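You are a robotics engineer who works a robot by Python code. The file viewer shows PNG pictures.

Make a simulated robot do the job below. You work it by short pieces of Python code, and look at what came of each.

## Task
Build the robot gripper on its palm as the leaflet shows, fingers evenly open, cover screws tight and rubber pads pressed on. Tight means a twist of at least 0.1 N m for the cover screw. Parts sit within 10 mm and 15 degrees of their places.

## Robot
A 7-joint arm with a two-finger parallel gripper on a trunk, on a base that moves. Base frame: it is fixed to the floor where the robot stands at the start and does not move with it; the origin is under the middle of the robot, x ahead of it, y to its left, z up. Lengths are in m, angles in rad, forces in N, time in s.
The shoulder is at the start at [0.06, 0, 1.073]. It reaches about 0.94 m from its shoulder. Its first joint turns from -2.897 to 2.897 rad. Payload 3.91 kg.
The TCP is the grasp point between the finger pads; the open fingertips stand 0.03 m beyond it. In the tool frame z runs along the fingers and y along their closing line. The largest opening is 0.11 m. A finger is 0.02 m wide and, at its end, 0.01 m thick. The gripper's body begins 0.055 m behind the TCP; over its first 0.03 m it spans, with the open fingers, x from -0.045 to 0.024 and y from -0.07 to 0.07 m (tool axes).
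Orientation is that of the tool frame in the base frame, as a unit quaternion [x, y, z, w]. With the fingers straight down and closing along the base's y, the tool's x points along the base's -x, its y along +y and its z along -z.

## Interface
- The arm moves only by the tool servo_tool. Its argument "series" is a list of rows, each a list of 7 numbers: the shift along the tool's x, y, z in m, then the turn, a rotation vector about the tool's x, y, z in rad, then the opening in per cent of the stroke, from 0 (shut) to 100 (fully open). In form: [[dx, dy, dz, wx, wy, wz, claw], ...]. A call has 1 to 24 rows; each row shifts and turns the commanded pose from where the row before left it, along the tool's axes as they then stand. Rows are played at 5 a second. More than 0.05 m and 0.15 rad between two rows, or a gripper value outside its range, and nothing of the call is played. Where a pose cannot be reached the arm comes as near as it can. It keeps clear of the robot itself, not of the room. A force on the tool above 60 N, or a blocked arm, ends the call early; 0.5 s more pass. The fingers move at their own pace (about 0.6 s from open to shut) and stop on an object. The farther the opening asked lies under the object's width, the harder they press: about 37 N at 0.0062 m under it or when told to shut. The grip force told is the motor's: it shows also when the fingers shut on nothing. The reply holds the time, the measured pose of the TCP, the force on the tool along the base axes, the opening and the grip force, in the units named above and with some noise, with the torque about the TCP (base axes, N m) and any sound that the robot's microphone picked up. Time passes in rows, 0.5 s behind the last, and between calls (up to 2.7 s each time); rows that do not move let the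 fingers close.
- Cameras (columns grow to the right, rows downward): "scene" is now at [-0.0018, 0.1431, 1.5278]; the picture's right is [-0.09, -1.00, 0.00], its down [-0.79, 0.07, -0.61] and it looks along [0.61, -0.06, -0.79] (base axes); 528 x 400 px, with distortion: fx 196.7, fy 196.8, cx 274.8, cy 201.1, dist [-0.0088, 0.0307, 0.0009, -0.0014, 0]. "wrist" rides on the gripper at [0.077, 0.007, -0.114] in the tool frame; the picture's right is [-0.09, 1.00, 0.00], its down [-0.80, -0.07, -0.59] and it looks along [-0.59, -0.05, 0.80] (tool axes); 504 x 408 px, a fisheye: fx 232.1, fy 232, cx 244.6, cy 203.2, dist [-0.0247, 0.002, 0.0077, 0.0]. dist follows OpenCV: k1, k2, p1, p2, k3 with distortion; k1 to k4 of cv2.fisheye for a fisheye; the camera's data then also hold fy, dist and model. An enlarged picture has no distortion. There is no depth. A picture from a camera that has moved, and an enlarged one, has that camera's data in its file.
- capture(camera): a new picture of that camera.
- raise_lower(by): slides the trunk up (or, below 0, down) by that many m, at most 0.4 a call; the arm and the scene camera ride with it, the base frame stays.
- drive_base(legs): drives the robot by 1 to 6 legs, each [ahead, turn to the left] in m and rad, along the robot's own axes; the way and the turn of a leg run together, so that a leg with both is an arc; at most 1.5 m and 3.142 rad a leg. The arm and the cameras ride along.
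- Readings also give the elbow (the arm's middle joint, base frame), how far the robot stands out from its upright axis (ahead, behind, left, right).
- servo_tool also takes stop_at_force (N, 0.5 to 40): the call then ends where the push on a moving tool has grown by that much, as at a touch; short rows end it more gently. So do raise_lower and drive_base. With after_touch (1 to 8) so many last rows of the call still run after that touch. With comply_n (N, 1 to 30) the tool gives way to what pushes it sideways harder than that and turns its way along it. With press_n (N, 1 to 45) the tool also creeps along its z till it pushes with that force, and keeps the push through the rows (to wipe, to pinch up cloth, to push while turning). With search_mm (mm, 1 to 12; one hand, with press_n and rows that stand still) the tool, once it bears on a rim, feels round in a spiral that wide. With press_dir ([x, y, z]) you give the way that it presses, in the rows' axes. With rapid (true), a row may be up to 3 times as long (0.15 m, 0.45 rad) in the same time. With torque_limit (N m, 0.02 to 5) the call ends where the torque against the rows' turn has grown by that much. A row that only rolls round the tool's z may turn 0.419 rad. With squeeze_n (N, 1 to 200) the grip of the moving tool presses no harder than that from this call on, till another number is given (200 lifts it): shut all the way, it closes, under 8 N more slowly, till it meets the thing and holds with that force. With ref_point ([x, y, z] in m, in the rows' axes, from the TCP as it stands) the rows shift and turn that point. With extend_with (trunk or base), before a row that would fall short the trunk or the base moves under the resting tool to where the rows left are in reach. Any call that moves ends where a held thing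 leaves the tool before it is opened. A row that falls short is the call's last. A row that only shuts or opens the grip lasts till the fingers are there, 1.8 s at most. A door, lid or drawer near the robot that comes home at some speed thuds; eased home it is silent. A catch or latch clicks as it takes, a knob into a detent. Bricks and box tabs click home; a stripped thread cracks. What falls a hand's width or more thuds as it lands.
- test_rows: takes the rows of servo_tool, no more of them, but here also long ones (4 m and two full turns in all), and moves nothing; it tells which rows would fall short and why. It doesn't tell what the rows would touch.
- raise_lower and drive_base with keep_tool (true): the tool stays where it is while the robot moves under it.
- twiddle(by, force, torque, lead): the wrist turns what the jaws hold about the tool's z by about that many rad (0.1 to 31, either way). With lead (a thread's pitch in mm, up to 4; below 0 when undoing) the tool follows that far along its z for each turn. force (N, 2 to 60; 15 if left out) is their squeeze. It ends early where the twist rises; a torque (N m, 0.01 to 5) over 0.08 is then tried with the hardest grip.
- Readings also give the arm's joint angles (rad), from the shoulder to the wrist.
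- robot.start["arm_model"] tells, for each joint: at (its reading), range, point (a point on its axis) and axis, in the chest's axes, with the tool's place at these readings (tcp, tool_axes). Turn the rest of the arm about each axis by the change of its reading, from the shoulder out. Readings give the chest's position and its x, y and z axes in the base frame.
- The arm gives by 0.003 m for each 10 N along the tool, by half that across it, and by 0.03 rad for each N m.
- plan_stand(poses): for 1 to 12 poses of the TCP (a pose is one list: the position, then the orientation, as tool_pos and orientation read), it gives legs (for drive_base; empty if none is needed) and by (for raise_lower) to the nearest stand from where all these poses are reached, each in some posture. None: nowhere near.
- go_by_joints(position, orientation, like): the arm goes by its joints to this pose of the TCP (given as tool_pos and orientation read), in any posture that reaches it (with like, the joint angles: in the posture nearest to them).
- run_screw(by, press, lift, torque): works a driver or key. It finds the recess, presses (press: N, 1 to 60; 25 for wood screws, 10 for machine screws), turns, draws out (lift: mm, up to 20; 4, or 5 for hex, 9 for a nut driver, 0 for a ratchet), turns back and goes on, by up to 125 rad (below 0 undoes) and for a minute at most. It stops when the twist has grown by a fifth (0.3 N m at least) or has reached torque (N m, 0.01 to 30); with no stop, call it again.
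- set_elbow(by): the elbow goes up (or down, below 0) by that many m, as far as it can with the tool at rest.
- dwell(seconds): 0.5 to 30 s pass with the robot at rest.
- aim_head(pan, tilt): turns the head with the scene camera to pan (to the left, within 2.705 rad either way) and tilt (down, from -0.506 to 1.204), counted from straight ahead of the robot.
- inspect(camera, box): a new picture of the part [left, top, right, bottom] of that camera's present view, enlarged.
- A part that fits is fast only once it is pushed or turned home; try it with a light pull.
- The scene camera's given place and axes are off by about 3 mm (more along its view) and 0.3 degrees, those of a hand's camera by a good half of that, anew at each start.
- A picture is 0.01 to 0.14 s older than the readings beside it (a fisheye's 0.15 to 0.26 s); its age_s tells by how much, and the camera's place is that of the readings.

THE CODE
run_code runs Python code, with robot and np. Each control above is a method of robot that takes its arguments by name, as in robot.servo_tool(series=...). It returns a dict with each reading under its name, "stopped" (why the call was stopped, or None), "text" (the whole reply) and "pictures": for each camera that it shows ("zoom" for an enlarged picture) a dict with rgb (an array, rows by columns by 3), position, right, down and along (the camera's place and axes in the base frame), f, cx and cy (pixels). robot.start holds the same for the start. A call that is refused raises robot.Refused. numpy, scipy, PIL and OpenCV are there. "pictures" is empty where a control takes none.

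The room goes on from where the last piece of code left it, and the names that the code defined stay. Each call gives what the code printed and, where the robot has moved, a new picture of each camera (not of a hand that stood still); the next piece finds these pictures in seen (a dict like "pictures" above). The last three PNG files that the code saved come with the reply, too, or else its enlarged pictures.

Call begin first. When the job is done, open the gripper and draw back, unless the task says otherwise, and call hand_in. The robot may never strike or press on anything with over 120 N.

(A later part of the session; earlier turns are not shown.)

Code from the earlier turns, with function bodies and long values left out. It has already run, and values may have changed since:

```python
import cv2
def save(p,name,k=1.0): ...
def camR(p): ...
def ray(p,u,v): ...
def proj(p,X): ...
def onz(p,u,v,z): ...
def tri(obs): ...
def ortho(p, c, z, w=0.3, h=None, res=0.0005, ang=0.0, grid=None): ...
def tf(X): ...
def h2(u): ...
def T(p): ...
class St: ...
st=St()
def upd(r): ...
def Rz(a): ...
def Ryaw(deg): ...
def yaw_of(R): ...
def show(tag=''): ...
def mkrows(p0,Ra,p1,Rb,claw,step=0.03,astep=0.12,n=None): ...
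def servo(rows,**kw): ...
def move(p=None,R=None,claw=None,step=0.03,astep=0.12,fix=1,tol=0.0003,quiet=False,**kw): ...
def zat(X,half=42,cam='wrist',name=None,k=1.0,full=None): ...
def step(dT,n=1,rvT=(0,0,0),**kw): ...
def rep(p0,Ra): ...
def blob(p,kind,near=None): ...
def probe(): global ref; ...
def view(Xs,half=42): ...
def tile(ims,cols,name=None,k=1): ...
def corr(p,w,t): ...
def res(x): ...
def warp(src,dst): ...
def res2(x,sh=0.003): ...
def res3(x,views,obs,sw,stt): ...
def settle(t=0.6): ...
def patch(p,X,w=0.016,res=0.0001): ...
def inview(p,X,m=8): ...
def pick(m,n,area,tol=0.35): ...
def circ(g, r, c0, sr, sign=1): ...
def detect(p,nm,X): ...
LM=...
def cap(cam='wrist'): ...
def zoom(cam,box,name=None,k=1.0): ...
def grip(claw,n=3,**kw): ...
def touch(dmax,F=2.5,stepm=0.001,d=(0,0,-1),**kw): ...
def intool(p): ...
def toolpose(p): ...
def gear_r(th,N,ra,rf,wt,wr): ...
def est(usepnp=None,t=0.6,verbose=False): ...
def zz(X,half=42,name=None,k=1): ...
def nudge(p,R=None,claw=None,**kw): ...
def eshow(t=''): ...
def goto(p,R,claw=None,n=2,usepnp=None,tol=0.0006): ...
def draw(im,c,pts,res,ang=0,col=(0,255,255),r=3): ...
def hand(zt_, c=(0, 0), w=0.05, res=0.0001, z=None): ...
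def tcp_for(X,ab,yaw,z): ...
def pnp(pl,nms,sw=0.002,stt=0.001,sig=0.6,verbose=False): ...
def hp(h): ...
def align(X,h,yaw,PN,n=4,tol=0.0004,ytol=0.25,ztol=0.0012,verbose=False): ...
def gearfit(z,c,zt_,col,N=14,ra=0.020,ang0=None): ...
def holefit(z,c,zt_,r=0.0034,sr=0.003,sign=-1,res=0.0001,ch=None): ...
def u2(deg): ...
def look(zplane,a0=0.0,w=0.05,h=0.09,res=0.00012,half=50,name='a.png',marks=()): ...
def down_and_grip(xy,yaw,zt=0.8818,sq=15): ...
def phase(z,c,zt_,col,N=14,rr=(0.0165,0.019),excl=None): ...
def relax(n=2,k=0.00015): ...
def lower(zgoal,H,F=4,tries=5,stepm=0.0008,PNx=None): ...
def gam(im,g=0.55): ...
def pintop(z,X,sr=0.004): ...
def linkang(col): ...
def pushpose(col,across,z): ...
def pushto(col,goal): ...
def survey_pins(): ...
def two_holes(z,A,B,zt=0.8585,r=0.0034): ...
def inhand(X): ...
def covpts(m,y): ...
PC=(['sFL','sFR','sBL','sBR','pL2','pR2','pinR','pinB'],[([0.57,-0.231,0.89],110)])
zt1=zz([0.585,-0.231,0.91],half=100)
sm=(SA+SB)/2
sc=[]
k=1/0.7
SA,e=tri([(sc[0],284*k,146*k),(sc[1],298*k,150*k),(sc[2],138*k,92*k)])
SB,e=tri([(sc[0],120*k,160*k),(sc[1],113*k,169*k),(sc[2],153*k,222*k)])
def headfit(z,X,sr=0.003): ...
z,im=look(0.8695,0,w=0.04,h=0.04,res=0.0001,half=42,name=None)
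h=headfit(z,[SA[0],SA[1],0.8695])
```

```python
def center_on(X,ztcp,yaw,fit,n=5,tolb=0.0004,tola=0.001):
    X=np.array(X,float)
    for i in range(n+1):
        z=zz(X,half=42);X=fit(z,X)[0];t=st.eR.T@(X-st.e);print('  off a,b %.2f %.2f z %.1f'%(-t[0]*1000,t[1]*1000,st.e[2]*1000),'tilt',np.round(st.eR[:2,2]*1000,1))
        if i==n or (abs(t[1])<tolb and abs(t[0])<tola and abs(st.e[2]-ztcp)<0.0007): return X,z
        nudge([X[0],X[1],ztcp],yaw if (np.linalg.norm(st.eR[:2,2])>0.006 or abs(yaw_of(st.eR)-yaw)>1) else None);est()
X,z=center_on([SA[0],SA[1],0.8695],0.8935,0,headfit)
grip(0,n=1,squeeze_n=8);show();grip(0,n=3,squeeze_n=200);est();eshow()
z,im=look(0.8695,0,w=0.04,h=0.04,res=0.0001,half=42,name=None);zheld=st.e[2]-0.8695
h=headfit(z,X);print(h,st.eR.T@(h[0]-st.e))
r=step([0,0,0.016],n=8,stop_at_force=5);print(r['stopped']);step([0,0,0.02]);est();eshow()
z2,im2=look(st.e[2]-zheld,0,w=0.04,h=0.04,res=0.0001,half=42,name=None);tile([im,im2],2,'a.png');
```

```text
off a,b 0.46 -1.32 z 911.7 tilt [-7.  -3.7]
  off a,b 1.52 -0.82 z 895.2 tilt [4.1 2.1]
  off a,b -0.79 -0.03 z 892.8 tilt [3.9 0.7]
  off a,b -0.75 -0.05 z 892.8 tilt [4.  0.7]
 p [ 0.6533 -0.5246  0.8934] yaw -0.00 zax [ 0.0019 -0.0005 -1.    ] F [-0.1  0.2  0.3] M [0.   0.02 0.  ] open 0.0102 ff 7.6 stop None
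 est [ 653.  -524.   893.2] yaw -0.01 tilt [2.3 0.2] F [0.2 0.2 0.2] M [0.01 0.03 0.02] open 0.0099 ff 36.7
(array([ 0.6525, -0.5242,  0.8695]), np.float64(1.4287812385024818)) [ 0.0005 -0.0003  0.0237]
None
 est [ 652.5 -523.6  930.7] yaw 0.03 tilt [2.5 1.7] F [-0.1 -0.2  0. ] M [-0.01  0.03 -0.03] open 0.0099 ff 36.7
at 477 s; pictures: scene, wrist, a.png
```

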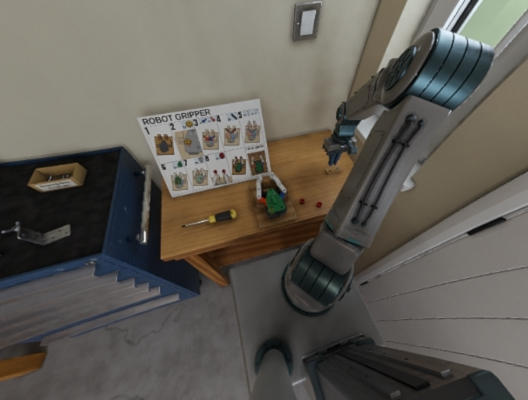

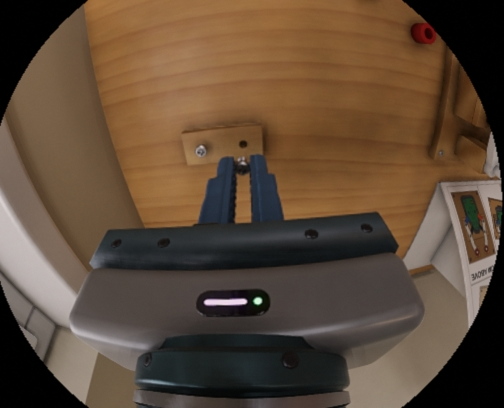

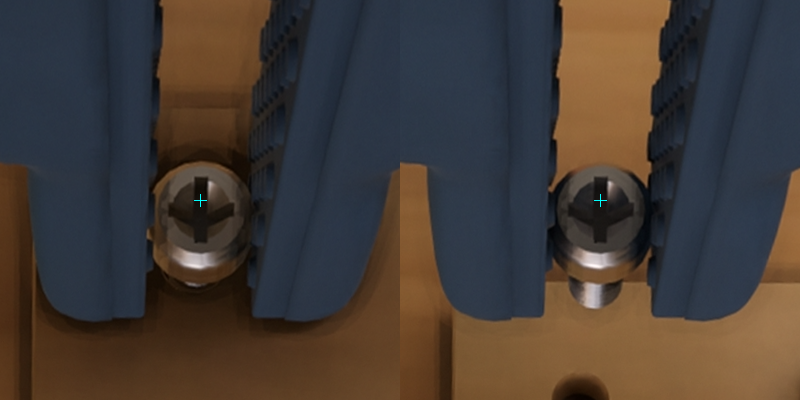

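```python
H=(-0.001,-0.0001,0.040);Y=0
BF=LM['bossF'].copy();BF[2]=0.9142
move(st.p+[0,0,0.065],fix=0,quiet=True)
move(tcp_for(BF,H,Y,0.995),Y,fix=0,quiet=True)
PN=(['sFL','sFR','pinR','pinB','pL2'],[([0.50,-0.231,0.88],100)])
align(BF+[0,0,0.012],H,Y,PN,n=1)
align(BF+[0,0,0.002],H,Y,PN,n=5,tol=0.0004,ytol=0.6)
z,im=look(0.9142,0,w=0.04,h=0.04,res=0.0001,half=42,name=None,marks=[BF])
r=touch(0.014,F=3,stepm=0.0006);est(PN);eshow();print(r['stopped'],hp(H)*1000)
z,im2=look(st.e[2]-zheld,0,w=0.04,h=0.04,res=0.0001,half=42,name=None,marks=[BF]);tile([gam(im,0.8),gam(im2,0.8)],2,'a.png');
```

```text
pnp [0.  0.2 0.5 0.2 0.3 0.1] [('sFL', 0.4), ('sFR', 0.2), ('pinR', 0.6), ('pinB', 0.1), ('pL2', 1.3)]
 err mm [ -1.9   -0.23 -23.94] yaw err 0.06 tilt [3.3 2.3] F [ 0.2  0.2 -0.1]
 err mm [-0.32 -1.42 -1.05] yaw err 0.08 tilt [3.3 1.6] F [ 0.2  0.  -0. ]
pnp [-0.3 -0.2 -0.5 -0.   0.3  0.5] [('sFL', 0.2), ('sFR', 0.0), ('pinR', 0.1), ('pinB', 0.4)]
 err mm [ -0.43  -1.42 -10.86] yaw err 0.04 tilt [3.2 1.2] F [0.2 0.2 0. ]
 err mm [-0.51  0.35  1.17] yaw err 0.04 tilt [-1.8 -5.6] F [ 0.1 -0.2  0. ]
 err mm [ 0.42 -0.12 -0.64] yaw err 0.06 tilt [1.2 3. ] F [0.1 0.3 0.1]
 err mm [ 0.46 -0.04 -0.79] yaw err 0.08 tilt [1.3 3.3] F [-0.  -0.3 -0.2]
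 err mm [ 0.45 -0.04 -0.71] yaw err 0.09 tilt [1.4 3.4] F [-0.1 -0.  -0. ]
 err mm [-0.19 -1.23  0.94] yaw err 0.03 tilt [-0.   2.6] F [0.5 0.2 0.1]
 est [ 506.5 -246.   948.8] yaw -0.04 tilt [-7.7  3.3] F [ 0.5 -0.1  0.7] M [-0.03  0.02  0.02] open 0.0099 ff 37.2
stopped in row 15: the force on the tool changed by as much as was asked; the commanded pose now lies on the row's line, as far along as the tool got [ 505.1486 -245.9987  908.7734]
at 493 s; pictures: scene, wrist, a.png
```

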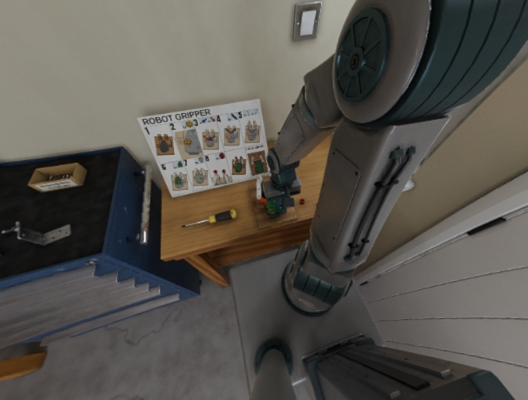

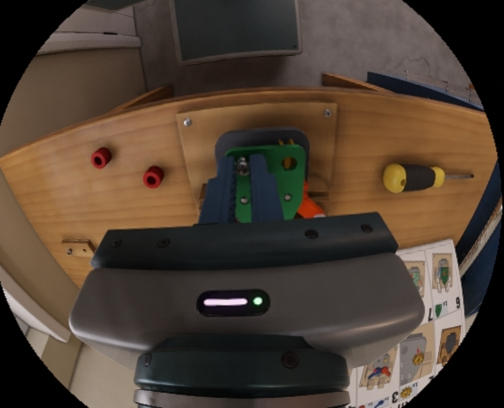

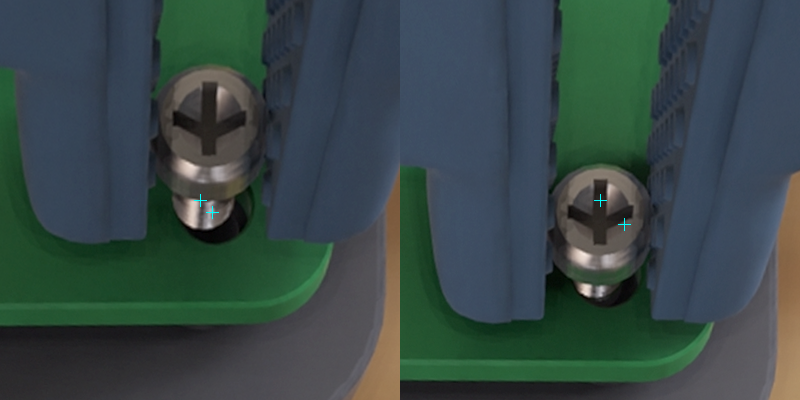

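```python
PN=(['sFL','sFR','pinR','pinB'],[([0.49,-0.231,0.88],90)])
def xy_to(X,H,n=5,tol=0.0005,gain=0.7,dz=0):
    for i in range(n):
        e=(np.array(X)-hp(H));e[2]=0
        print('  xy err',np.round(e[:2]*1000,2),'z %.1f'%(hp(H)[2]*1000),'tilt',np.round(st.eR[:2,2]*1000,1),'F',np.round(st.Fm,1))
        if np.linalg.norm(e)<tol: break
        step(e*gain+[0,0,dz if i==0 else 0]);est(PN)
est(PN,verbose=True);xy_to(BF,H,dz=0.0005)
r=touch(0.008,F=3,stepm=0.0005);est(PN);eshow();print(r['stopped'],hp(H)*1000)
z,im=look(0.9142,0,w=0.04,h=0.04,res=0.00008,half=42,name=None,marks=[BF]);save(gam(im,0.7),'a.png')
zs=zat([0.505,-0.248,0.915],half=15,cam='scene',name='b.png')
```

```text
pnp [-0.2 -0.4  1.1 -0.6  0.8 -0. ] [('sFL', 0.3), ('sFR', 0.3), ('pinR', 0.4), ('pinB', 0.2)]
  xy err [-1.07 -2.46] z 908.8 tilt [-7.9  3.5] F [-0.2 -0.1  0.4]
  xy err [-0.62 -0.86] z 909.3 tilt [-7.2  5.9] F [ 0.1  0.3 -0.2]
  xy err [-0.26 -0.04] z 909.2 tilt [-6.5  4.9] F [-0.4 -0.2  0.1]
 est [ 505.8 -248.5  946.8] yaw -0.07 tilt [-6.9  7. ] F [ 0.8  0.3 -0.2] M [-0.01 -0.01 -0.02] open 0.0099 ff 37.1
stopped in row 7: the force on the tool changed by as much as was asked; the commanded pose now lies on the row's line, as far along as the tool got [ 504.5092 -248.2735  906.819 ]
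at 499 s; pictures: scene, wrist, a.png, b.png
```

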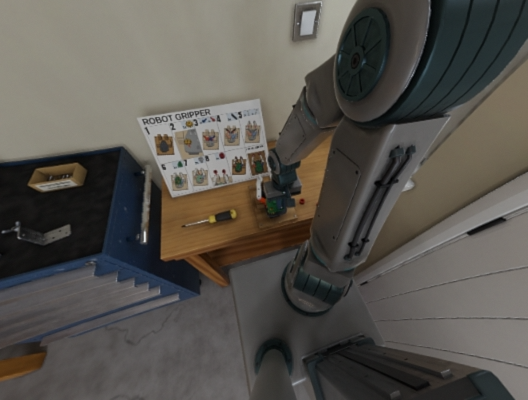

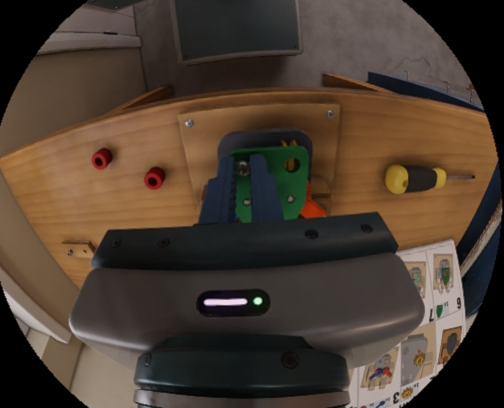

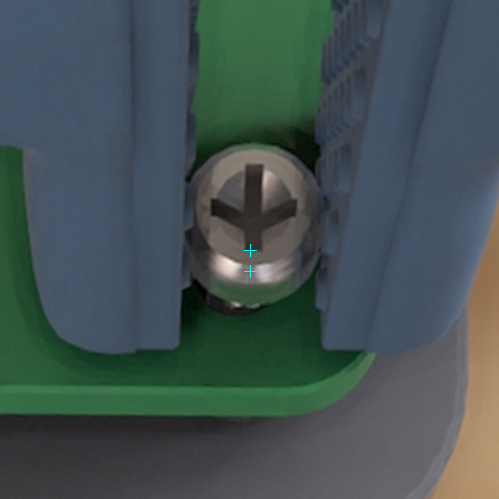

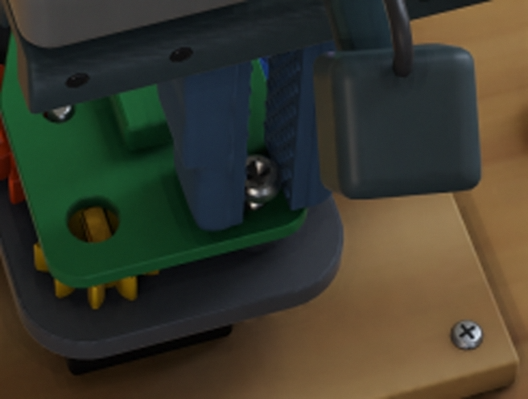

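```python
def roll(deg,per=0.2,**kw):
    a=np.radians(deg);n=int(np.ceil(abs(a)/per));return servo([[0,0,0,0,0,a/n,float(st.claw)]]*n,**kw)
r=roll(200,per=0.15,press_n=4,torque_limit=0.12,ref_point=[0.001,-0.0001,0.03]);print(r['text'])
est();eshow()
```

```text
time: 501.1
tool_pos: [0.5615, 0.0532, 0.9476]
orientation: [0.359, 0.933, -0.006, -0.006]
wrist_force: [-3.7, -4.3, 4.1]
wrist_torque: [-0.1, 0.11, -0.01]
opening: 0.0099
finger_force: 37.1
joint angles: [0.478, 0.126, 0.482, 2.557, -0.117, 0.496, 1.401]
elbow: [0.4096, -0.0612, 1.4469]
out of reach, approached as far as the arm can: row 9 (row 9: joint 4 at its end (1 is at the shoulder); short by 0.0 m and 0.017 rad)
joints allow a turn about the tool's z of: [1.745, -5.585]
trunk travel left (down, up): [-0.518, 0.092]
robot x, y, heading: [0.2794, -0.116, 0.563]
stands out: [0.39, 0.252, 0.258, 0.258]
chest position: [0.2808, -0.1188, 1.0731]
chest axes: [[0.8467, 0.532, 0.0007], [-0.532, 0.8467, 0.0], [-0.0006, -0.0004, 1.0]]
head pan, tilt: [-0.3, 1.0]
 est [ 505.4 -250.3  947.3] yaw -74.16 tilt [-14.1   7.2] F [-5.4 -1.4  4. ] M [-0.05  0.18  0.  ] open 0.0099 ff 37.4
at 502 s; pictures: scene, wrist
```

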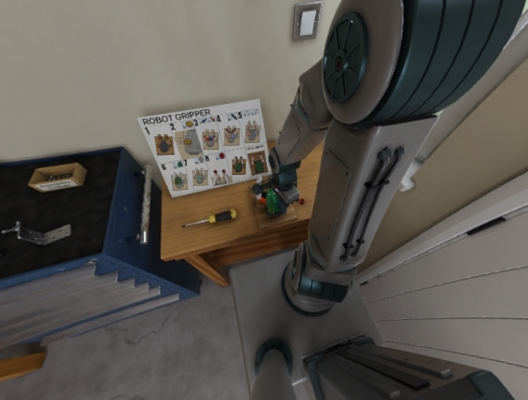

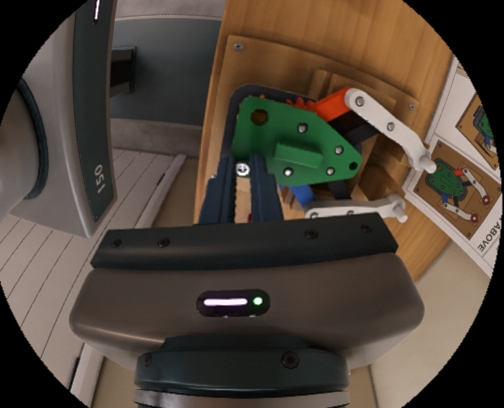

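```python
step([-0.0008,-0.0002,0.001]);est();eshow()
grip(14,n=3);show();step([0.0,0,0.03],n=3);step([0.02,0,0.05],n=3)
r=upd(robot.raise_lower(by=-0.08,keep_tool=True));print(r['text'])
move([0.56,-0.245,0.99],0,fix=0,quiet=True);est(PC,verbose=True);print(st.q)
z1=zz(BF,half=42)
move([0.505,-0.2485,0.99],-80,fix=0,quiet=True);est(PC,verbose=True);print(st.q)
z2=zz(BF,half=42)
tile([gam(patch(z,[BF[0],BF[1],0.923],0.03,0.00008)[0],0.8) for z in(z1,z2)],2,'a.png');
```

```text
est [ 504.9 -250.5  947.1] yaw -74.39 tilt [-13.5   2.4] F [-2.1 -1.7  0.9] M [-0.04  0.11 -0.01] open 0.0099 ff 37.0
 p [ 0.5077 -0.2502  0.9479] yaw -74.51 zax [-0.0124  0.0032 -0.9999] F [-0.2  0.1 -0.2] M [-0.03 -0.04 -0.02] open 0.0156 ff 0.1 stop None
time: 508.0
tool_pos: [0.5791, 0.0646, 1.0283]
orientation: [0.363, 0.932, 0.0, -0.005]
wrist_force: [0.0, 0.1, 0.9]
wrist_torque: [0.01, -0.01, 0.01]
opening: 0.0156
finger_force: 0.0
joint angles: [0.531, -0.208, 0.447, 2.274, 0.11, 1.065, 1.159]
elbow: [0.2873, -0.071, 1.3707]
trunk travel left (down, up): [-0.438, 0.172]
robot x, y, heading: [0.2794, -0.116, 0.563]
stands out: [0.41, 0.252, 0.258, 0.258]
chest position: [0.2818, -0.1176, 0.9932]
chest axes: [[0.8467, 0.532, 0.0], [-0.532, 0.8467, -0.0002], [-0.0001, 0.0001, 1.0]]
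head pan, tilt: [-0.3, 1.0]
pnp [-0.  -0.2 -0.1  0.5  0.6 -0.7] [('sFL', 0.2), ('sFR', 0.5), ('pL2', 0.1), ('pR2', 0.3), ('pinR', 0.1), ('pinB', 0.2)]
[0.377, -0.044, 0.374, 2.26, 0.016, 0.927, -0.007]
pnp [ 0.3 -1.1  0.3 -0.5 -0.4 -0.2] [('sFL', 0.4), ('sBL', 0.3), ('pL2', 0.1), ('pR2', 0.2), ('pinR', 0.1), ('pinB', 0.0)]
[0.489, -0.222, 0.426, 2.402, 0.112, 0.937, 1.26]
at 515 s; pictures: scene, wrist, a.png
```

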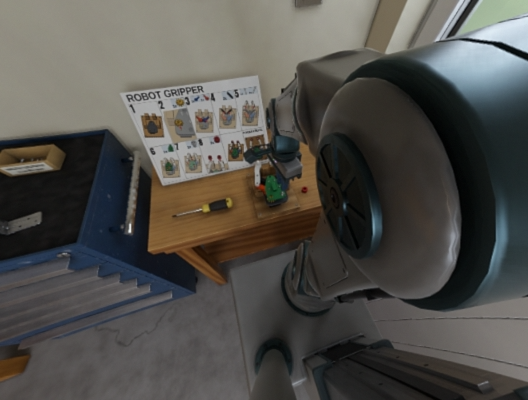

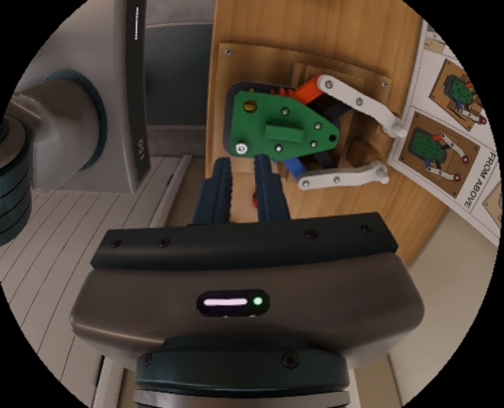

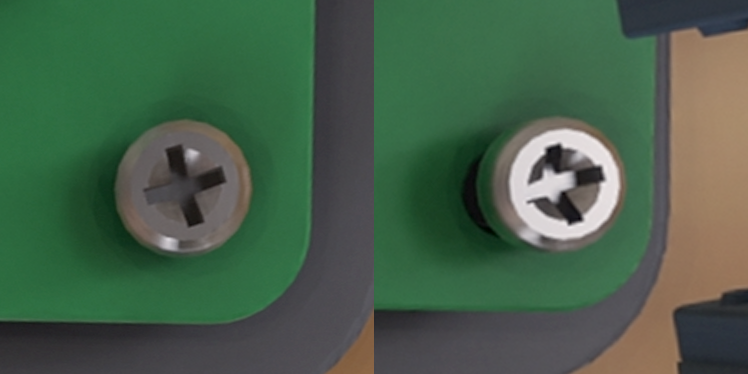

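```python
HT=np.array([0.5041,-0.2484,0.9228])
move([HT[0],HT[1],0.975],30,claw=16,fix=0,quiet=True)
PN=(['sFL','sFR','pinR','pinB'],[([0.49,-0.231,0.88],90)])
H0=(0,0,0.026)
align(HT+[0,0,0.012],H0,30,PN,n=1,ytol=1)
align(HT,H0,30,PN,n=6,tol=0.0004,ztol=0.0006,ytol=1);print(st.q)
z,im=look(HT[2],0,w=0.05,h=0.05,res=0.0001,half=42,name=None,marks=[HT]);save(gam(im,0.8),'a.png')
```

```text
pnp [-0.6  0.4  0.5  0.4  0.3  0.3] [('sFL', 0.5), ('sFR', 0.3), ('pinB', 0.6)]
 err mm [ -1.32   0.44 -13.05] yaw err 0.17 tilt [-3.4  5.8] F [-0.1  0.2 -0. ]
 err mm [-0.16  0.21 -1.57] yaw err 0.19 tilt [ 2.6 -4.2] F [-0.3  0.2 -0.1]
pnp [-0.5 -0.4 -0.2 -0.7  0.8  0.3] [('sFL', 0.0), ('sFR', 0.1)]
 err mm [ -0.18   0.22 -13.56] yaw err 0.19 tilt [ 2.6 -4.2] F [-0.   0.   0.3]
 err mm [ 0.82  1.1  -0.5 ] yaw err 0.23 tilt [ 2.3 -4.2] F [-0.   0.  -0.1]
 err mm [-0.48  0.25  0.64] yaw err 0.18 tilt [ 1.8 -5. ] F [0.  0.2 0.2]
 err mm [-0.15 -0.1   0.36] yaw err -0.17 tilt [-0.8  0.8] F [ 0.1 -0.2 -0.1]
[0.192, -0.115, 0.173, 2.471, 0.03, 0.787, -0.562]
at 524 s; pictures: scene, wrist, a.png
```

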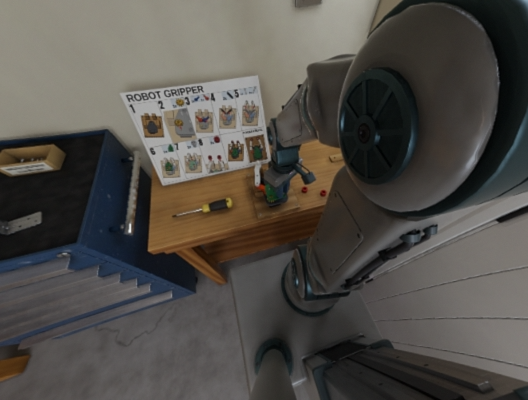

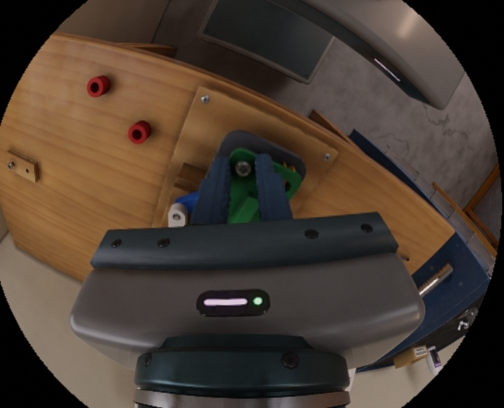

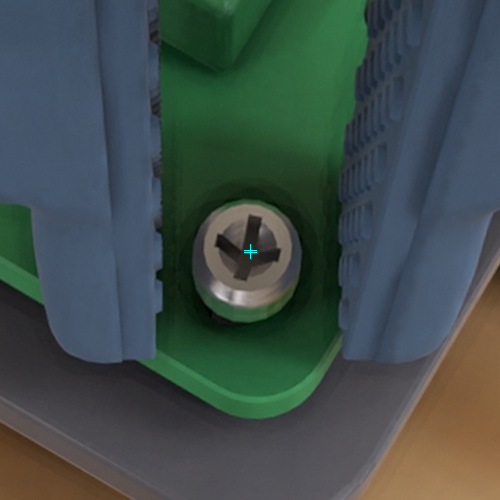

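```python
def tw(by,force=15,torque=0.15,lead=0.8):
    t0=st.r['time'];r=upd(robot.twiddle(by=by,force=force,torque=torque,lead=lead));st.claw=round(100*st.open/0.11,1)
    print([l for l in r['text'].split('\n') if not any(l.startswith(k) for k in('tool_pos','orient','wrist_','elbow','trunk','robot x','stands','chest','head pan'))],'dt',r['time']-t0);return r
def headz(X):
    # height of the head top, from its place in the picture and the known screw axis
    z=zz(X,half=42);im,back=patch(z,X,0.02);c,sc=circ(im.mean(2),41,(100,100),40,1);P=back(c)
    o=z['position'];d=P-o;hd=d[:2];t=np.dot(X[:2]-o[:2],hd)/np.dot(hd,hd);Q=o+t*d
    return Q,draw(gam(patch(z,X,0.03,0.00008)[0],0.8),X,[P],0.00008)
q0,i0=headz(HT)
r=tw(3.2);est(PN);eshow()
q1,i1=headz(HT);print(q0*1000,q1*1000);tile([i0,i1],2,'a.png');
```

```text
['time: 531.2', 'mean force: [-0.02, 0.07, -0.75]', 'opening: 0.0183', 'finger_force: 0.1', 'joint angles: [0.393, -0.127, 0.36, 2.473, 0.065, 0.794, 2.592]', 'fingers rolled: 3.194', 'strokes: 2'] dt 7.100000000000023
 est [ 504.1 -248.6  949.4] yaw -152.88 tilt [-4.7  0.5] F [-0.2 -0.1 -0.5] M [-0.03  0.02 -0.03] open 0.0183 ff 0.0
[ 504.0149 -248.2149  924.2054] [ 504.0116 -248.1684  919.7492]
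at 532 s; pictures: scene, wrist, a.png
```

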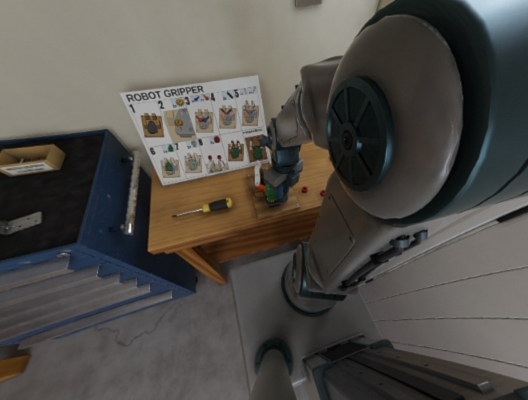

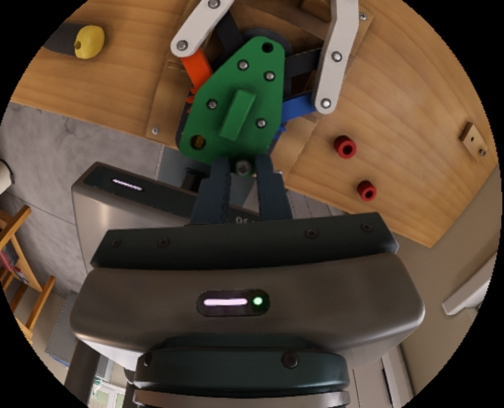

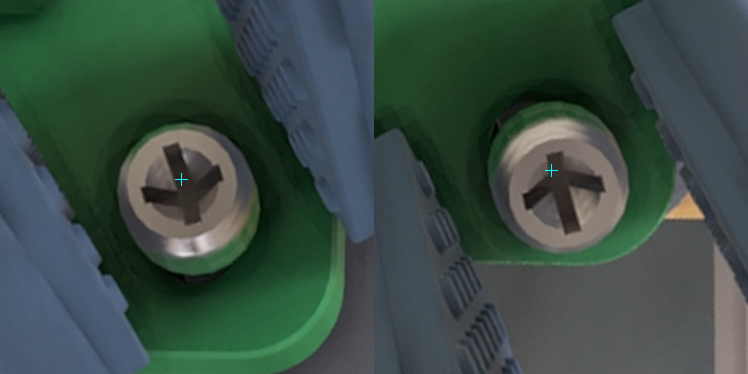

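```python
def yaw_to(y):
    d=yaw_of(st.R)-y
    q7=st.q[6]+np.radians(d)
    if q7>2.8: d-=360
    if q7<-2.8: d+=360
    if abs(d)>0.5: roll(d,per=0.3)
def headimg(X):
    z=zz(X,half=42);return draw(gam(patch(z,X,0.03,0.00008)[0],0.8),X,[X],0.00008,col=(255,0,0))
r=tw(12.5);show()
yaw_to(30);est(PN);eshow()
i2=headimg(HT);tile([i0,i2],2,'a.png');
```

```text
['time: 573.5', 'mean force: [-0.15, -0.12, 0.02]', 'opening: 0.0183', 'finger_force: 0.1', 'joint angles: [0.278, -0.119, 0.251, 2.478, 0.047, 0.778, 2.55]', 'fingers rolled: 12.497', 'strokes: 5'] dt 41.700000000000045
 p [ 0.5042 -0.249   0.9462] yaw -149.12 zax [ 0.     0.002 -1.   ] F [-0.5 -0.5 -0.1] M [-0.01 -0.02  0.  ] open 0.0183 ff 0.1 stop None
 est [ 503.4 -249.3  947.6] yaw 29.63 tilt [-2.6  3.1] F [-0.1 -0.1  0. ] M [-0.01  0.01  0.  ] open 0.0183 ff 0.0
at 577 s; pictures: scene, wrist, a.png
```

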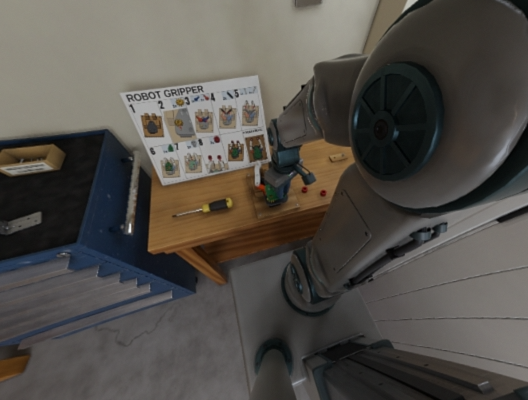

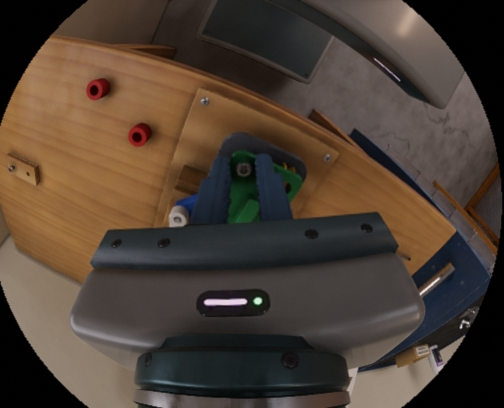

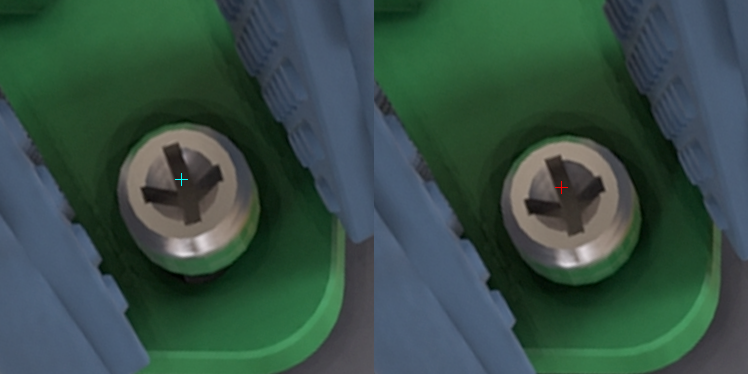

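```python
r=tw(15.7,torque=0.16);show();print(r['stopped'])
yaw_to(30);est(PN);eshow()
i3=headimg(HT);tile([i2,i3],2,'a.png');
```

```text
['time: 631.3', 'mean force: [0.12, -0.31, -0.11]', 'opening: 0.0174', 'finger_force: 0.1', 'joint angles: [0.236, -0.113, 0.204, 2.478, 0.054, 0.777, 2.567]', 'fingers rolled: 15.708', 'strokes: 8'] dt 54.5
 p [ 0.5043 -0.2489  0.9474] yaw -150.88 zax [ 0.0003  0.014  -0.9999] F [-0.6 -0.4  0.5] M [ 0.   -0.01  0.03] open 0.0174 ff 0.1 stop None
None
 est [ 503.9 -248.3  945.5] yaw 29.79 tilt [-3.8 11.7] F [-0.2  0.4  0.1] M [-0.    0.01  0.01] open 0.0174 ff 0.0
at 635 s; pictures: scene, wrist, a.png
```

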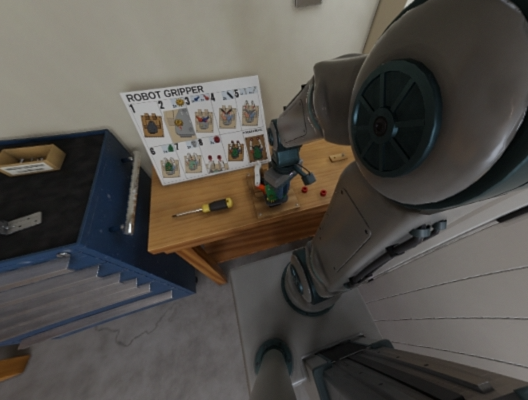

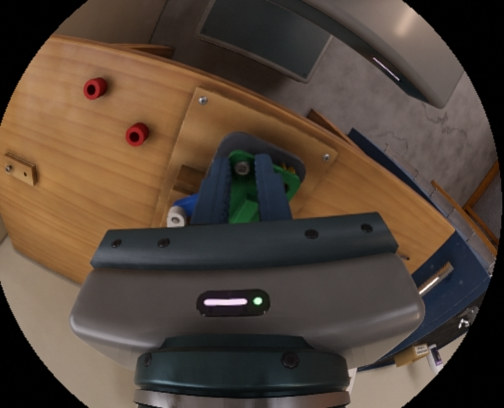

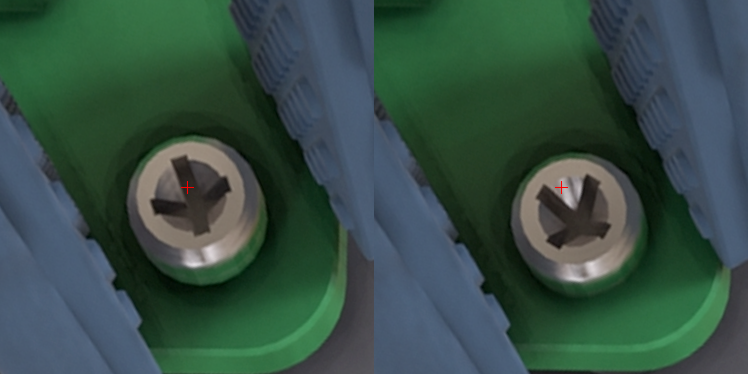

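```python
def mtorque(n=12):
    Ms=[];Fs=[]
    for i in range(n): settle(0.5);Ms.append(st.M.copy());Fs.append(st.Fm.copy())
    return np.mean(Ms,0),np.mean(Fs,0),np.std(Ms,0)[2]/np.sqrt(n)
def crossang(X):
    z=zz(X,half=42);im,back=patch(z,X,0.016,0.00008);g=cv2.GaussianBlur(im.mean(2).astype(np.float32),(0,0),1)
    return im
HT2=np.array([0.5041,-0.2484,0.9192])
M0,F0,s0=mtorque(20);print('open',M0,F0,s0)
grip(0,n=1,squeeze_n=10);grip(0,n=3,squeeze_n=200);est(PN);eshow()
M1,F1,s1=mtorque();print('held',M1,F1)
ims=[gam(crossang(HT2),0.8)]
for i in range(5):
    r=roll(4,per=0.025);M,F,s_=mtorque();print(i,'yaw %.1f'%yaw_of(st.R),'Mz %.3f'%(M[2]-M0[2]),np.round(M[:2],2),np.round(F,1),st.open,r['stopped'],[l for l in r['text'].split('\n') if 'sound' in l or 'hear' in l])
    est(PN);ims.append(gam(crossang(HT2),0.8))
    if M[2]-M0[2]>0.15: break
tile(ims,6,'a.png');
```

```text
open [ 0.0102  0.0013 -0.0015] [ 0.0252 -0.0456 -0.0445] 0.005842730526046876
 est [ 504.  -248.7  946. ] yaw 29.85 tilt [-1.8 14.2] F [ 0.4 -0.5  0.2] M [ 0.01 -0.01  0.02] open 0.0089 ff 37.1
held [-0.0093  0.0087  0.0325] [-0.026  -0.4025  0.2083]
0 yaw 25.9 Mz 0.024 [-0.01  0.01] [-0.1 -0.1  0.3] 0.0089 None []
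1 yaw 22.0 Mz 0.027 [-0.01  0.  ] [-0.2 -0.7  3. ] 0.0088 None []
2 yaw 18.1 Mz 0.022 [ 0.08 -0.03] [1.  2.8 0.2] 0.0088 None []
3 yaw 14.0 Mz 0.038 [-0.01  0.01] [0.3 0.  3.2] 0.0089 None []
4 yaw 10.3 Mz 0.031 [-0.09  0.01] [-0.2 -3.   0.6] 0.0089 None []
at 690 s; pictures: scene, wrist, a.png
```

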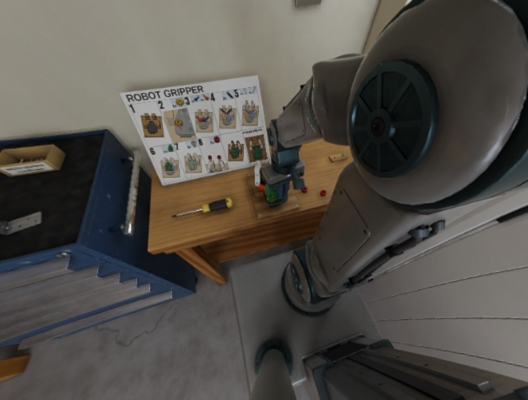

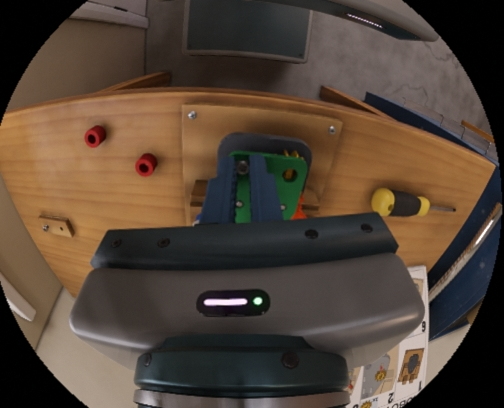

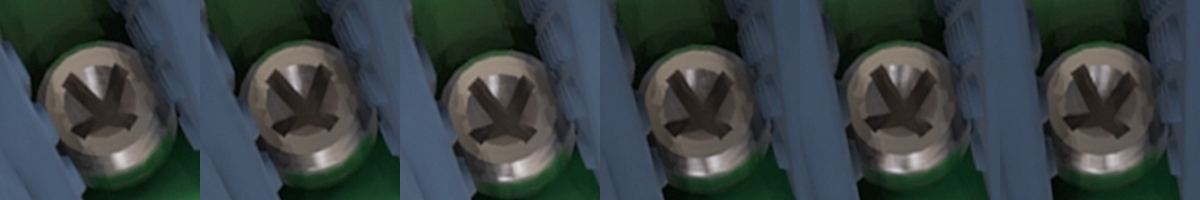

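```python
def sounds(r): return [l for l in r['text'].split('\n') if not any(l.startswith(k) for k in('time','tool_pos','orient','wrist_','elbow','trunk','robot x','stands','chest','head pan','opening','finger_','joint','mean'))]
ims=[]
for i in range(5):
    r=roll(30,per=0.04,torque_limit=0.13);ss=sounds(r);M,F,s_=mtorque(8);print(i,'yaw %.1f'%yaw_of(st.R),'Mz %.3f'%(M[2]-M0[2]),np.round(M[:2],2),np.round(F,1),st.open,ss)
    est(PN);ims.append(gam(crossang(HT2),0.8))
    if M[2]-M0[2]>0.12 or r['stopped']: break
tile(ims,6,'a.png');
```

```text
0 yaw 7.8 Mz 0.039 [-0.   -0.01] [-0.1 -0.5  0.1] 0.0089 ['stopped in row 3: the torque grew by the amount asked; the commanded pose is now the measured one']
at 696 s; pictures: scene, wrist, a.png
```

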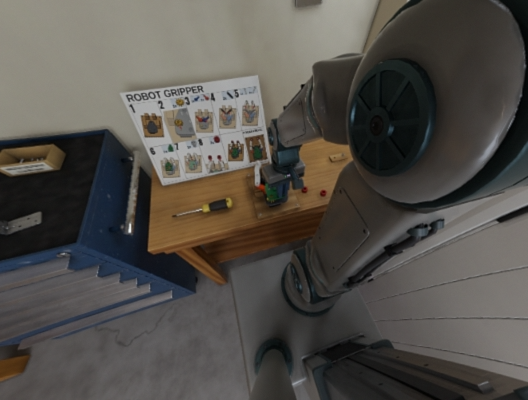

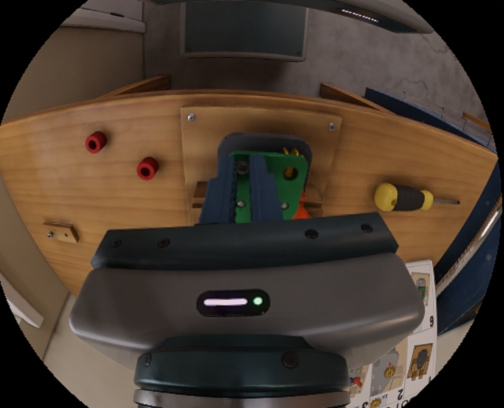

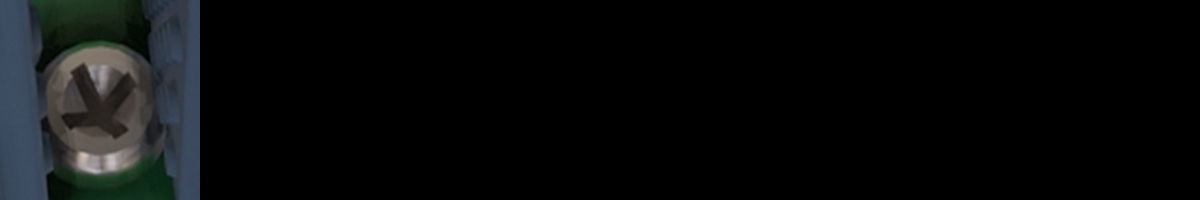

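```python
print(r['text'])
est(PN);z=zz(HT2,half=42,name='a.png',k=1.5)
zs=zat([0.505,-0.248,0.915],half=15,cam='scene',name='b.png')
```

```text
time: 691.3
tool_pos: [0.5594, 0.0552, 0.9459]
orientation: [-0.339, 0.941, 0.005, -0.004]
wrist_force: [0.2, -1.0, 0.1]
wrist_torque: [0.02, -0.01, -0.01]
opening: 0.0089
finger_force: 37.4
joint angles: [-0.003, -0.106, -0.019, 2.473, 0.012, 0.78, -0.155]
elbow: [0.3313, -0.0863, 1.3765]
joints allow a turn about the tool's z of: [3.142, -2.967]
trunk travel left (down, up): [-0.438, 0.172]
robot x, y, heading: [0.2794, -0.116, 0.565]
stands out: [0.376, 0.252, 0.258, 0.258]
chest position: [0.2819, -0.1177, 0.9929]
chest axes: [[0.8466, 0.5322, 0.0], [-0.5322, 0.8466, 0.0], [0.0, 0.0, 1.0]]
head pan, tilt: [-0.3, 1.0]
stopped in row 3: the torque grew by the amount asked; the commanded pose is now the measured one
at 697 s; pictures: scene, wrist, a.png, b.png
```

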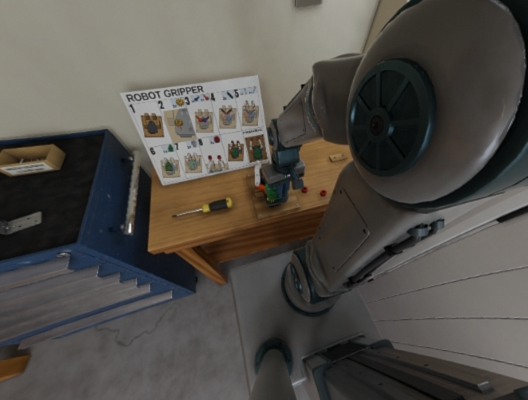

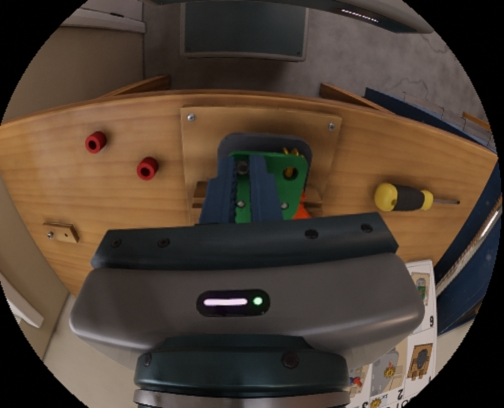

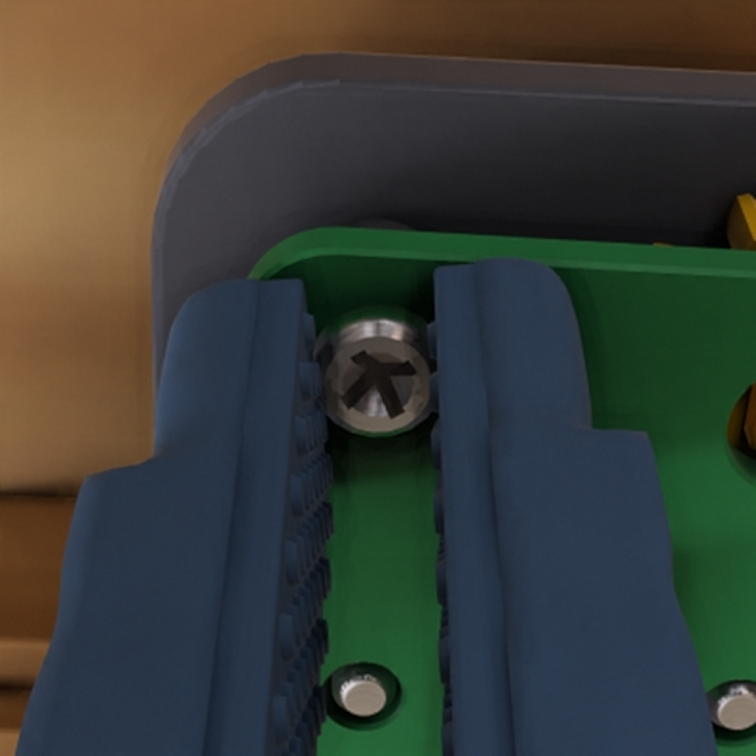

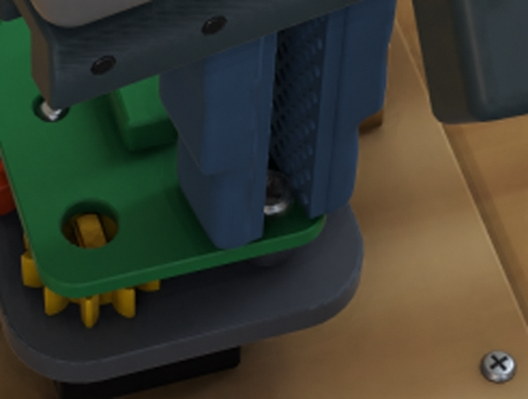

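```python
def camyaw():
    est();return yaw_of(st.eR)
def probe(lim,per,n):
    y0=camyaw();r=servo([[0,0,0,0,0,per,float(st.claw)]]*n,torque_limit=lim);m=st.M[2];y1=camyaw()
    print('limit',lim,'rate',per*5,'turned %.1f'%(y0-y1),'Mz at end %.2f'%m,'|',r['stopped'],[l for l in sounds(r) if 'stopped' not in l])
    return r
ims=[gam(crossang(HT2),0.8)]
probe(0.11,0.006,20);probe(0.11,0.006,20);probe(0.11,0.02,6)
est(PN);ims.append(gam(crossang(HT2),0.8));tile(ims,2,'a.png',1.5);
```

```text
limit 0.11 rate 0.03 turned 6.6 Mz at end 0.03 | None []
limit 0.11 rate 0.03 turned 7.1 Mz at end 0.06 | None []
limit 0.11 rate 0.1 turned 0.6 Mz at end 0.07 | stopped in row 3: the torque grew by the amount asked; the commanded pose is now the measured one []
at 714 s; pictures: scene, wrist, a.png
```

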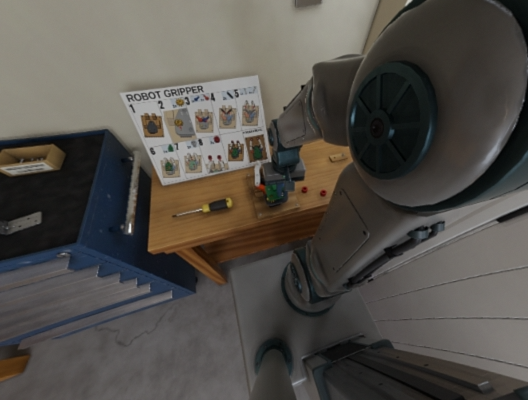

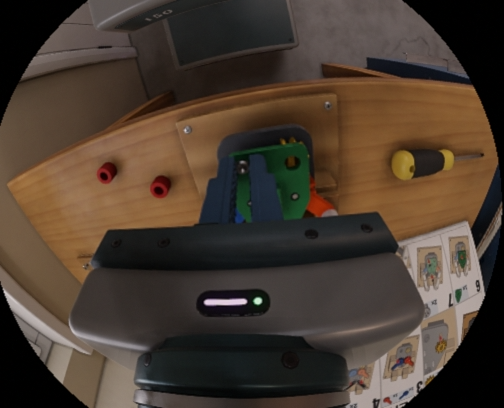

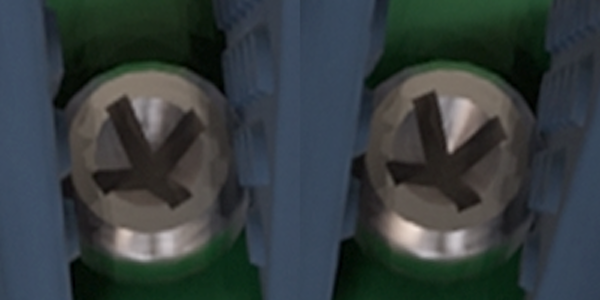

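```python
grip(15,n=3);settle(1)
for lim,per,n in [(0.11,0.02,6),(0.05,0.02,6),(0.05,0.04,4),(0.03,0.04,4)]: probe(lim,per,n)
M,F,s_=mtorque(10);print(M,F)
yaw_to(10);est(PN);eshow();save(headimg(HT2),'a.png')
```

```text
limit 0.11 rate 0.1 turned 7.0 Mz at end -0.01 | None []
limit 0.05 rate 0.1 turned 6.9 Mz at end -0.03 | None []
limit 0.05 rate 0.2 turned 9.1 Mz at end 0.01 | None []
limit 0.03 rate 0.2 turned 9.0 Mz at end -0.02 | None []
[-0.0041 -0.001  -0.002 ] [-0.0473 -0.0307  0.023 ]
 est [ 505.2 -248.   946.2] yaw 9.69 tilt [1.7 8.7] F [-0.1 -0.3 -0.4] M [0.01 0.   0.  ] open 0.0159 ff 0.1
at 733 s; pictures: scene, wrist, a.png
```

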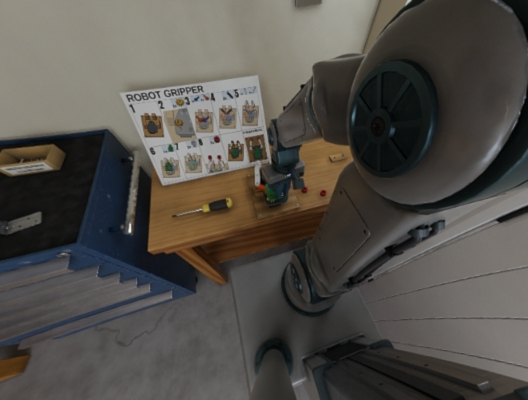

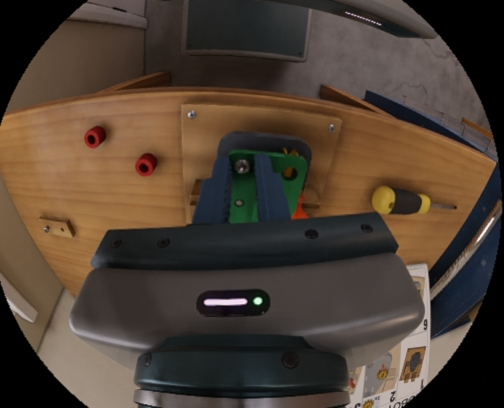

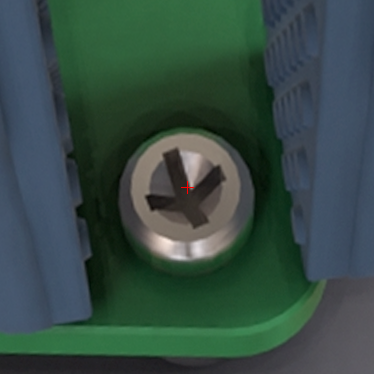

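```python
H0=(0,0,0.0268)
align(HT2,H0,10,PN,n=4,tol=0.0005,ztol=0.0006,ytol=1)
ia=headimg(HT2)
r=tw(0.8,force=30,torque=0.16);print(r['text']);show()
yaw_to(10);est(PN);eshow();tile([ia,headimg(HT2)],2,'a.png');
```

```text
pnp [ 0.  -0.1 -0.4  0.4 -0.1  0.1] [('sFL', 0.2), ('sFR', 0.2), ('pinB', 0.4)]
 err mm [-1.16 -0.68 -0.25] yaw err 0.34 tilt [1.7 8.7] F [-0.2 -0.   0.2]
 err mm [-0.97  0.1   0.02] yaw err -0.18 tilt [-1.4 -0.8] F [-0.3 -0.   0. ]
 err mm [ 0.93 -0.43 -0.26] yaw err -0.16 tilt [-1.9  0.3] F [-0.1  0.3  0.2]
 err mm [ 0.92 -0.49 -0.07] yaw err -0.17 tilt [-1.8 -0.1] F [-0.1 -0.2 -0.2]
 err mm [0.36 0.82 0.79] yaw err -0.20 tilt [-1.2  0.7] F [-0.1 -0.   0.2]
['time: 743.5', 'mean force: [0.01, 0.02, 0.26]', 'opening: 0.0174', 'finger_force: 0.0', 'joint angles: [0.061, -0.112, 0.047, 2.478, 0.01, 0.775, 0.607]', 'fingers rolled: 0.803', 'strokes: 1'] dt 6.0
time: 743.5
tool_pos: [0.5595, 0.0542, 0.9463]
orientation: [0.034, 0.999, 0.0, 0.0]
wrist_force: [1.2, -0.1, -0.2]
mean force: [0.01, 0.02, 0.26]
wrist_torque: [0.02, 0.0, -0.03]
opening: 0.0174
finger_force: 0.0
joint angles: [0.061, -0.112, 0.047, 2.478, 0.01, 0.775, 0.607]
elbow: [0.3231, -0.0852, 1.374]
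trunk travel left (down, up): [-0.438, 0.172]
robot x, y, heading: [0.2794, -0.116, 0.563]
stands out: [0.379, 0.252, 0.258, 0.258]
chest position: [0.2819, -0.1176, 0.9929]
chest axes: [[0.8467, 0.532, 0.0], [-0.532, 0.8467, -0.0001], [0.0, 0.0001, 1.0]]
head pan, tilt: [-0.3, 1.0]
fingers rolled: 0.803
strokes: 1
 p [ 0.5041 -0.2488  0.9463] yaw -35.70 zax [ 0.  0. -1.] F [ 1.  -0.7 -0.2] M [ 0.02 -0.01 -0.03] open 0.0174 ff 0.0 stop None
 est [ 503.7 -248.6  945.6] yaw 9.84 tilt [-1.4  1.2] F [-0.2  0.1 -0.2] M [ 0.04  0.03 -0.03] open 0.0174 ff 0.0
at 745 s; pictures: scene, wrist, a.png
```

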